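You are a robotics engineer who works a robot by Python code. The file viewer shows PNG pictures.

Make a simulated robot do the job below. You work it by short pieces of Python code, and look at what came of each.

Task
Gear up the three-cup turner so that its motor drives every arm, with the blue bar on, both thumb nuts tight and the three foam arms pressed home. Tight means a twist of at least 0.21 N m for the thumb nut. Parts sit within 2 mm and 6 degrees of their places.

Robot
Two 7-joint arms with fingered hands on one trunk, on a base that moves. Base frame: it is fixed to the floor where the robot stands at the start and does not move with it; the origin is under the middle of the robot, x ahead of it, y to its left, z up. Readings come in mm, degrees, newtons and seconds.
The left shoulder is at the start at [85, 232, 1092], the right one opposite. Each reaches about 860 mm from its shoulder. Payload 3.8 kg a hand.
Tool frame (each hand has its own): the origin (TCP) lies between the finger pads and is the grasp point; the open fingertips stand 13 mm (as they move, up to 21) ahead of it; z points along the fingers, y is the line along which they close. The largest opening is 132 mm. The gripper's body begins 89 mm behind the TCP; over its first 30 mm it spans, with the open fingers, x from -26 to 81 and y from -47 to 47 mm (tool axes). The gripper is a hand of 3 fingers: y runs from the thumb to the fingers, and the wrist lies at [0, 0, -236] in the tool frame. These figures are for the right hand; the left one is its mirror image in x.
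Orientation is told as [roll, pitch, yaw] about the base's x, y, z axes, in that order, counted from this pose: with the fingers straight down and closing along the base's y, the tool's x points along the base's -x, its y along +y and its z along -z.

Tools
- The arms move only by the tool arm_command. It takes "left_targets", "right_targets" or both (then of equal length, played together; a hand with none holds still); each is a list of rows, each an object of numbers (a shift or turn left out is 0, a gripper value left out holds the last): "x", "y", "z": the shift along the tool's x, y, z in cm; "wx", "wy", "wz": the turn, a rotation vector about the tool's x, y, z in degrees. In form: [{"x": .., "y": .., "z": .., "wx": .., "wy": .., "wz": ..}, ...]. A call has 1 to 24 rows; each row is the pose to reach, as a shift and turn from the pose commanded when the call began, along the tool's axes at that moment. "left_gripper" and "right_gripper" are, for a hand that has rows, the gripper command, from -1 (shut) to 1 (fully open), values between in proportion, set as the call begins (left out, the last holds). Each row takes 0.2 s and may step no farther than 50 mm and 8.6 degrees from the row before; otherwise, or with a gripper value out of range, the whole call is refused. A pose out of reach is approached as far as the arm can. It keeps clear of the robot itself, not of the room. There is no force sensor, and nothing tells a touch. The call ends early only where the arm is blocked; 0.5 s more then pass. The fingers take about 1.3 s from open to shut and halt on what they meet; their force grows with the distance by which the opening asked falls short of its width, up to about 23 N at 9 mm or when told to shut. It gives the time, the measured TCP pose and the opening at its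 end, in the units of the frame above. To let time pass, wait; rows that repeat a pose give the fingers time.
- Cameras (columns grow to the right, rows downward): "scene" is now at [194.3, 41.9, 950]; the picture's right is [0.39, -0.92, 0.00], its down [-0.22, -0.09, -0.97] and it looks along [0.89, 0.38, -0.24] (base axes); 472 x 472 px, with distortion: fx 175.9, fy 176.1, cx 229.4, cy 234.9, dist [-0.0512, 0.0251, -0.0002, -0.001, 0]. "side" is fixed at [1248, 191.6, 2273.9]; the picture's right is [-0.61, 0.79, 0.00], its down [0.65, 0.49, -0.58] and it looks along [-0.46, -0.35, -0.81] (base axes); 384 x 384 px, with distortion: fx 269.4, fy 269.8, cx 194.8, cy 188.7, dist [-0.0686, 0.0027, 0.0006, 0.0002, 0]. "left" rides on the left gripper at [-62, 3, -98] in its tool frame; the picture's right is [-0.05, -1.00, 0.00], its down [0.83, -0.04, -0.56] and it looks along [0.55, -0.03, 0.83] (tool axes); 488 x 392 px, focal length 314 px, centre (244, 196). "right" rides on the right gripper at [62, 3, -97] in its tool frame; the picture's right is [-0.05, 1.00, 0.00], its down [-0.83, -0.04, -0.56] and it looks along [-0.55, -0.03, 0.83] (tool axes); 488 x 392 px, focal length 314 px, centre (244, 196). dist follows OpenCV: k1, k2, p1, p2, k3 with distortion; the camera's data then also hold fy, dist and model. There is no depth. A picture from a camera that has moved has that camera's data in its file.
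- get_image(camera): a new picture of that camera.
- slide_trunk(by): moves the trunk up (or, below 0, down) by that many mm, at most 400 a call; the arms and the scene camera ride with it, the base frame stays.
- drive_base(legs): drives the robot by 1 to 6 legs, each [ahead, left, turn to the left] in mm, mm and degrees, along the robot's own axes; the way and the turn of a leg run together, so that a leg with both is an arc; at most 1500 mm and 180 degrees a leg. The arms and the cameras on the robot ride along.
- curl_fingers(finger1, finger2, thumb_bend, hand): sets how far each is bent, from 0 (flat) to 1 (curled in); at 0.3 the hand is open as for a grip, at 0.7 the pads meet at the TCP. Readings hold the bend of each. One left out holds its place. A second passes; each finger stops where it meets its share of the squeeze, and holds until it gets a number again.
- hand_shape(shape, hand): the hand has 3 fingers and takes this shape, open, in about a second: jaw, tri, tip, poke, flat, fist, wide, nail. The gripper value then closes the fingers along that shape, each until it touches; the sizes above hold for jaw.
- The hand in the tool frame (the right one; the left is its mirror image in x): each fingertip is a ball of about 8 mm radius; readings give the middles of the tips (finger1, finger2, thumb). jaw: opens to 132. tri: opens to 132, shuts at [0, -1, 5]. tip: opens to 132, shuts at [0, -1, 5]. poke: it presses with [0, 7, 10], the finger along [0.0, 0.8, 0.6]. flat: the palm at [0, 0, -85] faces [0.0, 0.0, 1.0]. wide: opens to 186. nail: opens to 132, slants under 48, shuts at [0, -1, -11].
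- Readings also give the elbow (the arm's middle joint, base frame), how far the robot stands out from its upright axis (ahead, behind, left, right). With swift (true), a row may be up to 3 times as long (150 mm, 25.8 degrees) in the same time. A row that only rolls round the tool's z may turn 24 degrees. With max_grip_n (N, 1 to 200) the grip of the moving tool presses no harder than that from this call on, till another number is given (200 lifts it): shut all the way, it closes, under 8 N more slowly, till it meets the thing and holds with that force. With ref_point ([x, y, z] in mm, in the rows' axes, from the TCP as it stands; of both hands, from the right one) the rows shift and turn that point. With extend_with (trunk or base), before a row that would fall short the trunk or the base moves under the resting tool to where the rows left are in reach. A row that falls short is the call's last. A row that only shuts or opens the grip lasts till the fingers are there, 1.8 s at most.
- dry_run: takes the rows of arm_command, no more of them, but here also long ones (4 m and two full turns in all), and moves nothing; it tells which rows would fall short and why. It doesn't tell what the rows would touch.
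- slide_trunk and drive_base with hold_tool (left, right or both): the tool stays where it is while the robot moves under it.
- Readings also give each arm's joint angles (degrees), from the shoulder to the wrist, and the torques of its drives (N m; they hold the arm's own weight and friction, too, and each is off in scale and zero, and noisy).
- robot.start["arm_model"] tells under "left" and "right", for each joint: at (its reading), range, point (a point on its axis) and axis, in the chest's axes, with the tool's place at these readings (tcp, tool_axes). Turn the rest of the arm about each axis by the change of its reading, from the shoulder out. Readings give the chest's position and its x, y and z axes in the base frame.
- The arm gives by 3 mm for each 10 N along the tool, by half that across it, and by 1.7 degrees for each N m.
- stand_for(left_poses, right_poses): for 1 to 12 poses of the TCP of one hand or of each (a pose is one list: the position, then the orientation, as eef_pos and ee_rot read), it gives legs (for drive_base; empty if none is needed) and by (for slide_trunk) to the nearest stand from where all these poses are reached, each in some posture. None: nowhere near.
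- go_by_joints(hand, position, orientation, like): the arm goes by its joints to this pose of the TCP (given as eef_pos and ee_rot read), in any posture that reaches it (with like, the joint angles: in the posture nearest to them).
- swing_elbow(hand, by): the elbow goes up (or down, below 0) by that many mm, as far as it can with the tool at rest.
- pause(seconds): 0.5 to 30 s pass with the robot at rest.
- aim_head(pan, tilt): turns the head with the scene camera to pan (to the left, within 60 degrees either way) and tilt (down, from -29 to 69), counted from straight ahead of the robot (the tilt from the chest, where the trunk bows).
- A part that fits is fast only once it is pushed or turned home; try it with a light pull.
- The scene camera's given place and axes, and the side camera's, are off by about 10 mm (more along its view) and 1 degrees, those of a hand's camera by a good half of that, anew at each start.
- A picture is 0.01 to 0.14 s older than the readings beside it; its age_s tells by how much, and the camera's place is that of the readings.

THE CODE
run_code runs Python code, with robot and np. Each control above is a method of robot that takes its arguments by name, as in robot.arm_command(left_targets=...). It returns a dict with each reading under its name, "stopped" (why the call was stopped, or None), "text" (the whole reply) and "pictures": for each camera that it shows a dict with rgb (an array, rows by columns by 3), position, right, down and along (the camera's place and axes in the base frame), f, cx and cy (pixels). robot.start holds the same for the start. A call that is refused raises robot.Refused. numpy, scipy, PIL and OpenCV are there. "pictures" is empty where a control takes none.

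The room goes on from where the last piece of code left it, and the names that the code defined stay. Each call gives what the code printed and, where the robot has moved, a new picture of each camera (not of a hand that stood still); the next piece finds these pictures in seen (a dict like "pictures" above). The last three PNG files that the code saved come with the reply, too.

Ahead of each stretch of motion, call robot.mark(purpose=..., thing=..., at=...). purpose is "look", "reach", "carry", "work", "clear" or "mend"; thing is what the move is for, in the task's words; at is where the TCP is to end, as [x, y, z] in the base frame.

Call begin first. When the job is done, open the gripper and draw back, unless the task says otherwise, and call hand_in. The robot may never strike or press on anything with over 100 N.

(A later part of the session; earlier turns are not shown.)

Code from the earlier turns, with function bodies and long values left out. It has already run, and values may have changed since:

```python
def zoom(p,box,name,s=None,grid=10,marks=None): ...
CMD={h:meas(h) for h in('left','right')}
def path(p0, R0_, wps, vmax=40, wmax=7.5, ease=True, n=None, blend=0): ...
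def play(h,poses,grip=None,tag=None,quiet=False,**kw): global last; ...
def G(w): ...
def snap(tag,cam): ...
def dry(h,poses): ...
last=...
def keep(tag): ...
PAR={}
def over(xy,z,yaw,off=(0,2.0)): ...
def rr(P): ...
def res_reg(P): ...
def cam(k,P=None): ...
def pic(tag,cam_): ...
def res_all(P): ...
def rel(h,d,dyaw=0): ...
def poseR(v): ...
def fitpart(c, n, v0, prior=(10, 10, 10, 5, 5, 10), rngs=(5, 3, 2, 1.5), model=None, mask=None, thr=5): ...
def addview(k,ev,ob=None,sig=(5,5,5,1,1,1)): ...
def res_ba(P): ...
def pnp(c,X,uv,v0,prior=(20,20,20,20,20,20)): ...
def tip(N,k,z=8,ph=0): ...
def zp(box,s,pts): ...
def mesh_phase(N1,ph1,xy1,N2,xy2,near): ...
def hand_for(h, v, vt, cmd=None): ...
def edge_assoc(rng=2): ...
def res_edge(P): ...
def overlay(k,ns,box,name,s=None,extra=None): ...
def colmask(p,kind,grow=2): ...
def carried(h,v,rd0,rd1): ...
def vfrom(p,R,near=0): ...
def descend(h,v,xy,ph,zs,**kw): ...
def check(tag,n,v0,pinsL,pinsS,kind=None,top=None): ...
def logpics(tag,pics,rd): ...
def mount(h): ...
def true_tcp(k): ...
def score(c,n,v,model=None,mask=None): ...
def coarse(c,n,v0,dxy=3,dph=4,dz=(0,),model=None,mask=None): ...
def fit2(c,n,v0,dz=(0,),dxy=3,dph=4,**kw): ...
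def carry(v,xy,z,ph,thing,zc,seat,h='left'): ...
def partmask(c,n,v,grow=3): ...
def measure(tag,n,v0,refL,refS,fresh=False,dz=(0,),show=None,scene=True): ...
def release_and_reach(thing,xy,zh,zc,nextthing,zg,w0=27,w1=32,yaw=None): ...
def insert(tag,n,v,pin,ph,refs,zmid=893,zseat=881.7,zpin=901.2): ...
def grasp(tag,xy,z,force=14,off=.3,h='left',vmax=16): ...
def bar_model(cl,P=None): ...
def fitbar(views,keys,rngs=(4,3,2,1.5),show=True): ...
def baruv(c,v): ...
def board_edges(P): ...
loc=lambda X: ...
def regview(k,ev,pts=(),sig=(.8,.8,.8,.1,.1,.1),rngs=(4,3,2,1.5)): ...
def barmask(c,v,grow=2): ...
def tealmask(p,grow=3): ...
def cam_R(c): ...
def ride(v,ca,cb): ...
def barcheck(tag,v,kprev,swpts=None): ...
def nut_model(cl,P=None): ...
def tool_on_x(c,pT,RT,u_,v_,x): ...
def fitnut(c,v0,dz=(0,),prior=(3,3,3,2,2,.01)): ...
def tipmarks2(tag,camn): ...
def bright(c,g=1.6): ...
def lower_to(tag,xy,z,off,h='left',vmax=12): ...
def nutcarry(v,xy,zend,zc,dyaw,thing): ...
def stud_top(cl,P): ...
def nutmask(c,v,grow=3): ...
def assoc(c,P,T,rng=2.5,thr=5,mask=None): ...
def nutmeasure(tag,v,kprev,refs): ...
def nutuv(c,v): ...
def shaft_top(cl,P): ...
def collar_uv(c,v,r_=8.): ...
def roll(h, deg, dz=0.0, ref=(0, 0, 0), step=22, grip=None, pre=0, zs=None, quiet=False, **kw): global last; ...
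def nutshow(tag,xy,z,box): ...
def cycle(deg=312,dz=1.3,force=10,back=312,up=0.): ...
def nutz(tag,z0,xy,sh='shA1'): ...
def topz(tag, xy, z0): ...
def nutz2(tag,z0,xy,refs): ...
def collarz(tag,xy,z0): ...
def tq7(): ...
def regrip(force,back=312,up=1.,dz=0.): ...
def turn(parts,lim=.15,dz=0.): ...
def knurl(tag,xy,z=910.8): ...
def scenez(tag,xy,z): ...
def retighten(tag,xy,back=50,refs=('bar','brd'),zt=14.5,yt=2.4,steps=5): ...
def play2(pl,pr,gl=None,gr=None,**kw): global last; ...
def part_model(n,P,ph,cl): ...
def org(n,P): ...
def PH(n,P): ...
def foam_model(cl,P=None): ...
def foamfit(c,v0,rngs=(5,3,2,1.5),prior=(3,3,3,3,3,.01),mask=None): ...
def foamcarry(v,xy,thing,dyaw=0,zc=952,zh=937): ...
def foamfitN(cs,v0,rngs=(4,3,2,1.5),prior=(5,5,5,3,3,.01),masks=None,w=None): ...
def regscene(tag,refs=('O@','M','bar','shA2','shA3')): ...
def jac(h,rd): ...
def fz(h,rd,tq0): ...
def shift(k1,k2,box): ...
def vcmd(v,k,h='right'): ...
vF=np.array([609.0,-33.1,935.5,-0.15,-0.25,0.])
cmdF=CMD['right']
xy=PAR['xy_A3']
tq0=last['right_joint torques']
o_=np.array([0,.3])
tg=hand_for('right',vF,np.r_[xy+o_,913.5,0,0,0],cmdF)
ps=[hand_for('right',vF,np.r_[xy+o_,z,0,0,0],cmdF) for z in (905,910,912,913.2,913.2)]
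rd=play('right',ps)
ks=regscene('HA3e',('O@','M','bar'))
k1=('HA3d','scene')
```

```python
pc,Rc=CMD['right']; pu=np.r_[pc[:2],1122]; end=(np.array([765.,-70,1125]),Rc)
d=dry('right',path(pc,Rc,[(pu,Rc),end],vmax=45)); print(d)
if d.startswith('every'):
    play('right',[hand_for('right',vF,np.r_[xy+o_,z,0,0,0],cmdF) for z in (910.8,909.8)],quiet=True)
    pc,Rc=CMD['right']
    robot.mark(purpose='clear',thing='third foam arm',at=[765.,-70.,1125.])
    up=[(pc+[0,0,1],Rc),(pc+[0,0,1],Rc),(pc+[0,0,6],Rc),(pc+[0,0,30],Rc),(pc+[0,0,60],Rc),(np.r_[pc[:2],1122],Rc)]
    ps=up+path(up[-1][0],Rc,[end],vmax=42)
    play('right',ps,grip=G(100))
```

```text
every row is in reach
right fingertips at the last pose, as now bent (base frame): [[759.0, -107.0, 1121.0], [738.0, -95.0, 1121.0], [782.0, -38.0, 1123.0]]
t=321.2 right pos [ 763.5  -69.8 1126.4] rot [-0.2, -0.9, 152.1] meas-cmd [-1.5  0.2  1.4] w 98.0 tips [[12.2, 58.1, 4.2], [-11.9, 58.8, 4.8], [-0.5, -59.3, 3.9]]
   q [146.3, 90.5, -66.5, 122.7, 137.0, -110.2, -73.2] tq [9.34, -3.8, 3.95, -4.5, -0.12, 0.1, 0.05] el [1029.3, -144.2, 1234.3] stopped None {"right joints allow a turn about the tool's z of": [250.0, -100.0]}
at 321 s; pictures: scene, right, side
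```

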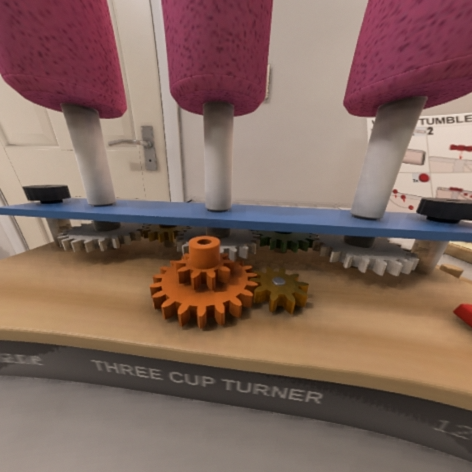

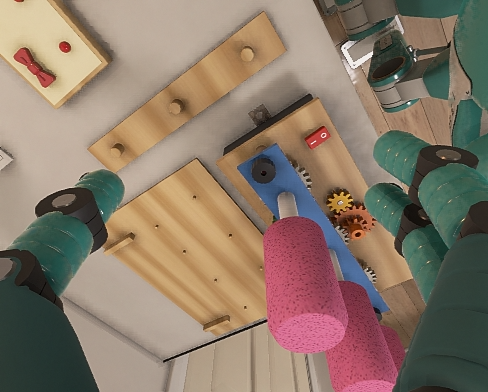

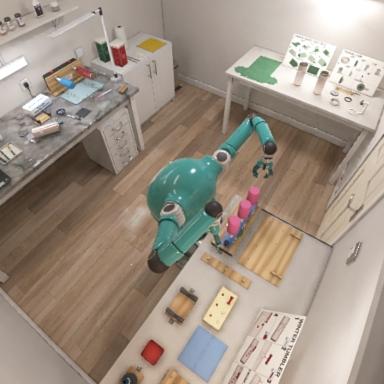

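```python
keep('END'); snap('END','left')
ks=regscene('END',('O@','M','bar'))
for a in('A1','A2','A3'):
    print(a,PAR['xy_'+a].round(1)); foamfit(cam(ks),np.r_[PAR['xy_'+a],912.5,0,0,0],prior=(.5,.5,3,1,1,.01))
zoom(pic(*ks),(0,150,472,350),'s.png',3,grid=0)
zoom(pic('END','right'),(200,80,420,330),'r.png',5,grid=0)
zoom(pic('END','left'),(90,160,340,392),'l.png',4,grid=0)
```

```text
('END', 'scene') d [-1.24 -0.54 -0.18  0.19 -0.19 -0.52] [0.19 0.11 0.18 0.08 0.04 0.1 ] med 0.36 {'O@': 298, 'M': 88, 'bar': 161} 
A1 [391.1 -47.3]
foam pose [390.49 -45.91 912.46  -0.27  -0.28  -0.  ] sd [0.43 0.42 0.11 0.27 0.25 0.01] n 69 med 0.28
A2 [494.9 -40.8]
foam pose [494.48 -40.03 912.66   0.37   0.15   0.  ] sd [0.15 0.51 0.1  0.32 0.1  0.01] n 69 med 0.28
A3 [608.7 -33.7]
foam pose [609.7  -33.67 913.12   0.08  -0.5   -0.  ] sd [0.24 0.38 0.09 0.27 0.15 0.01] n 61 med 0.18
at 321 s; pictures: s.png, r.png, l.png
```

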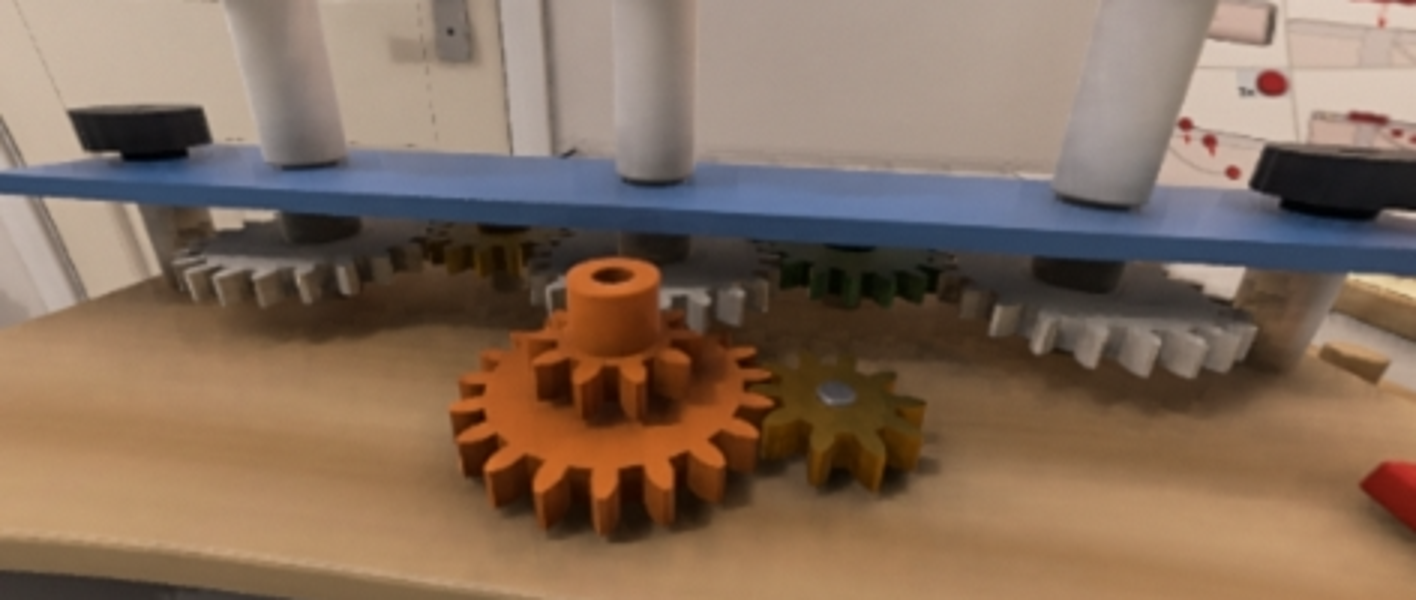

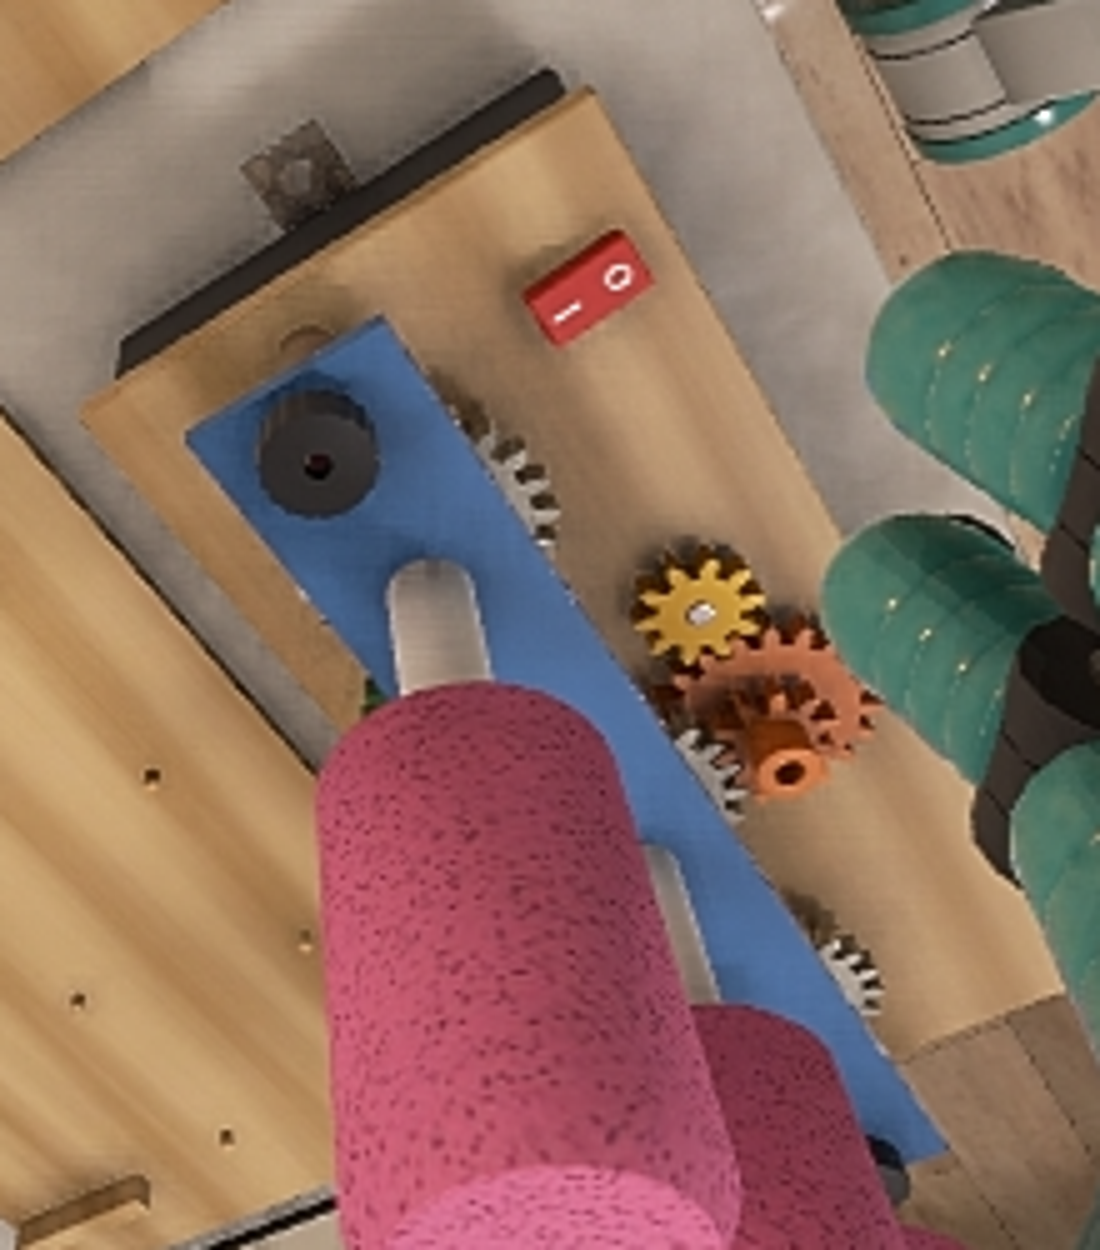

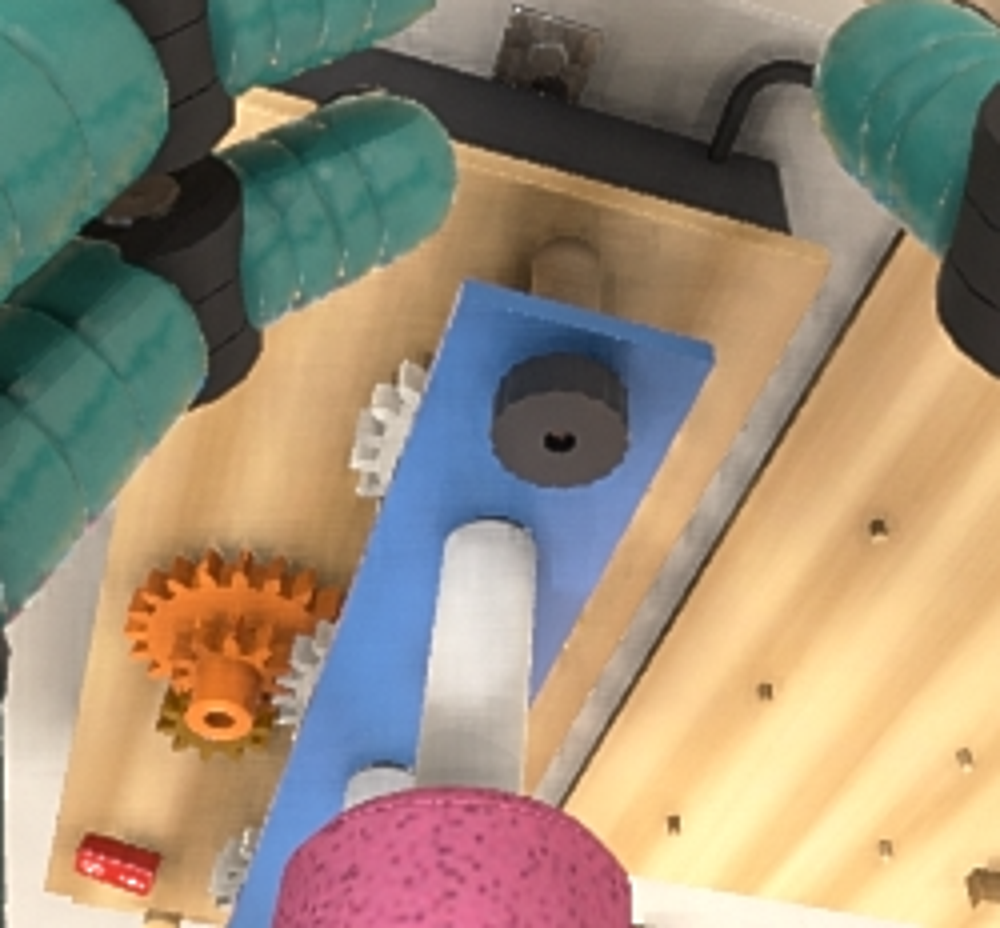

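Request:
hand_in()

```text
Handed in.
```

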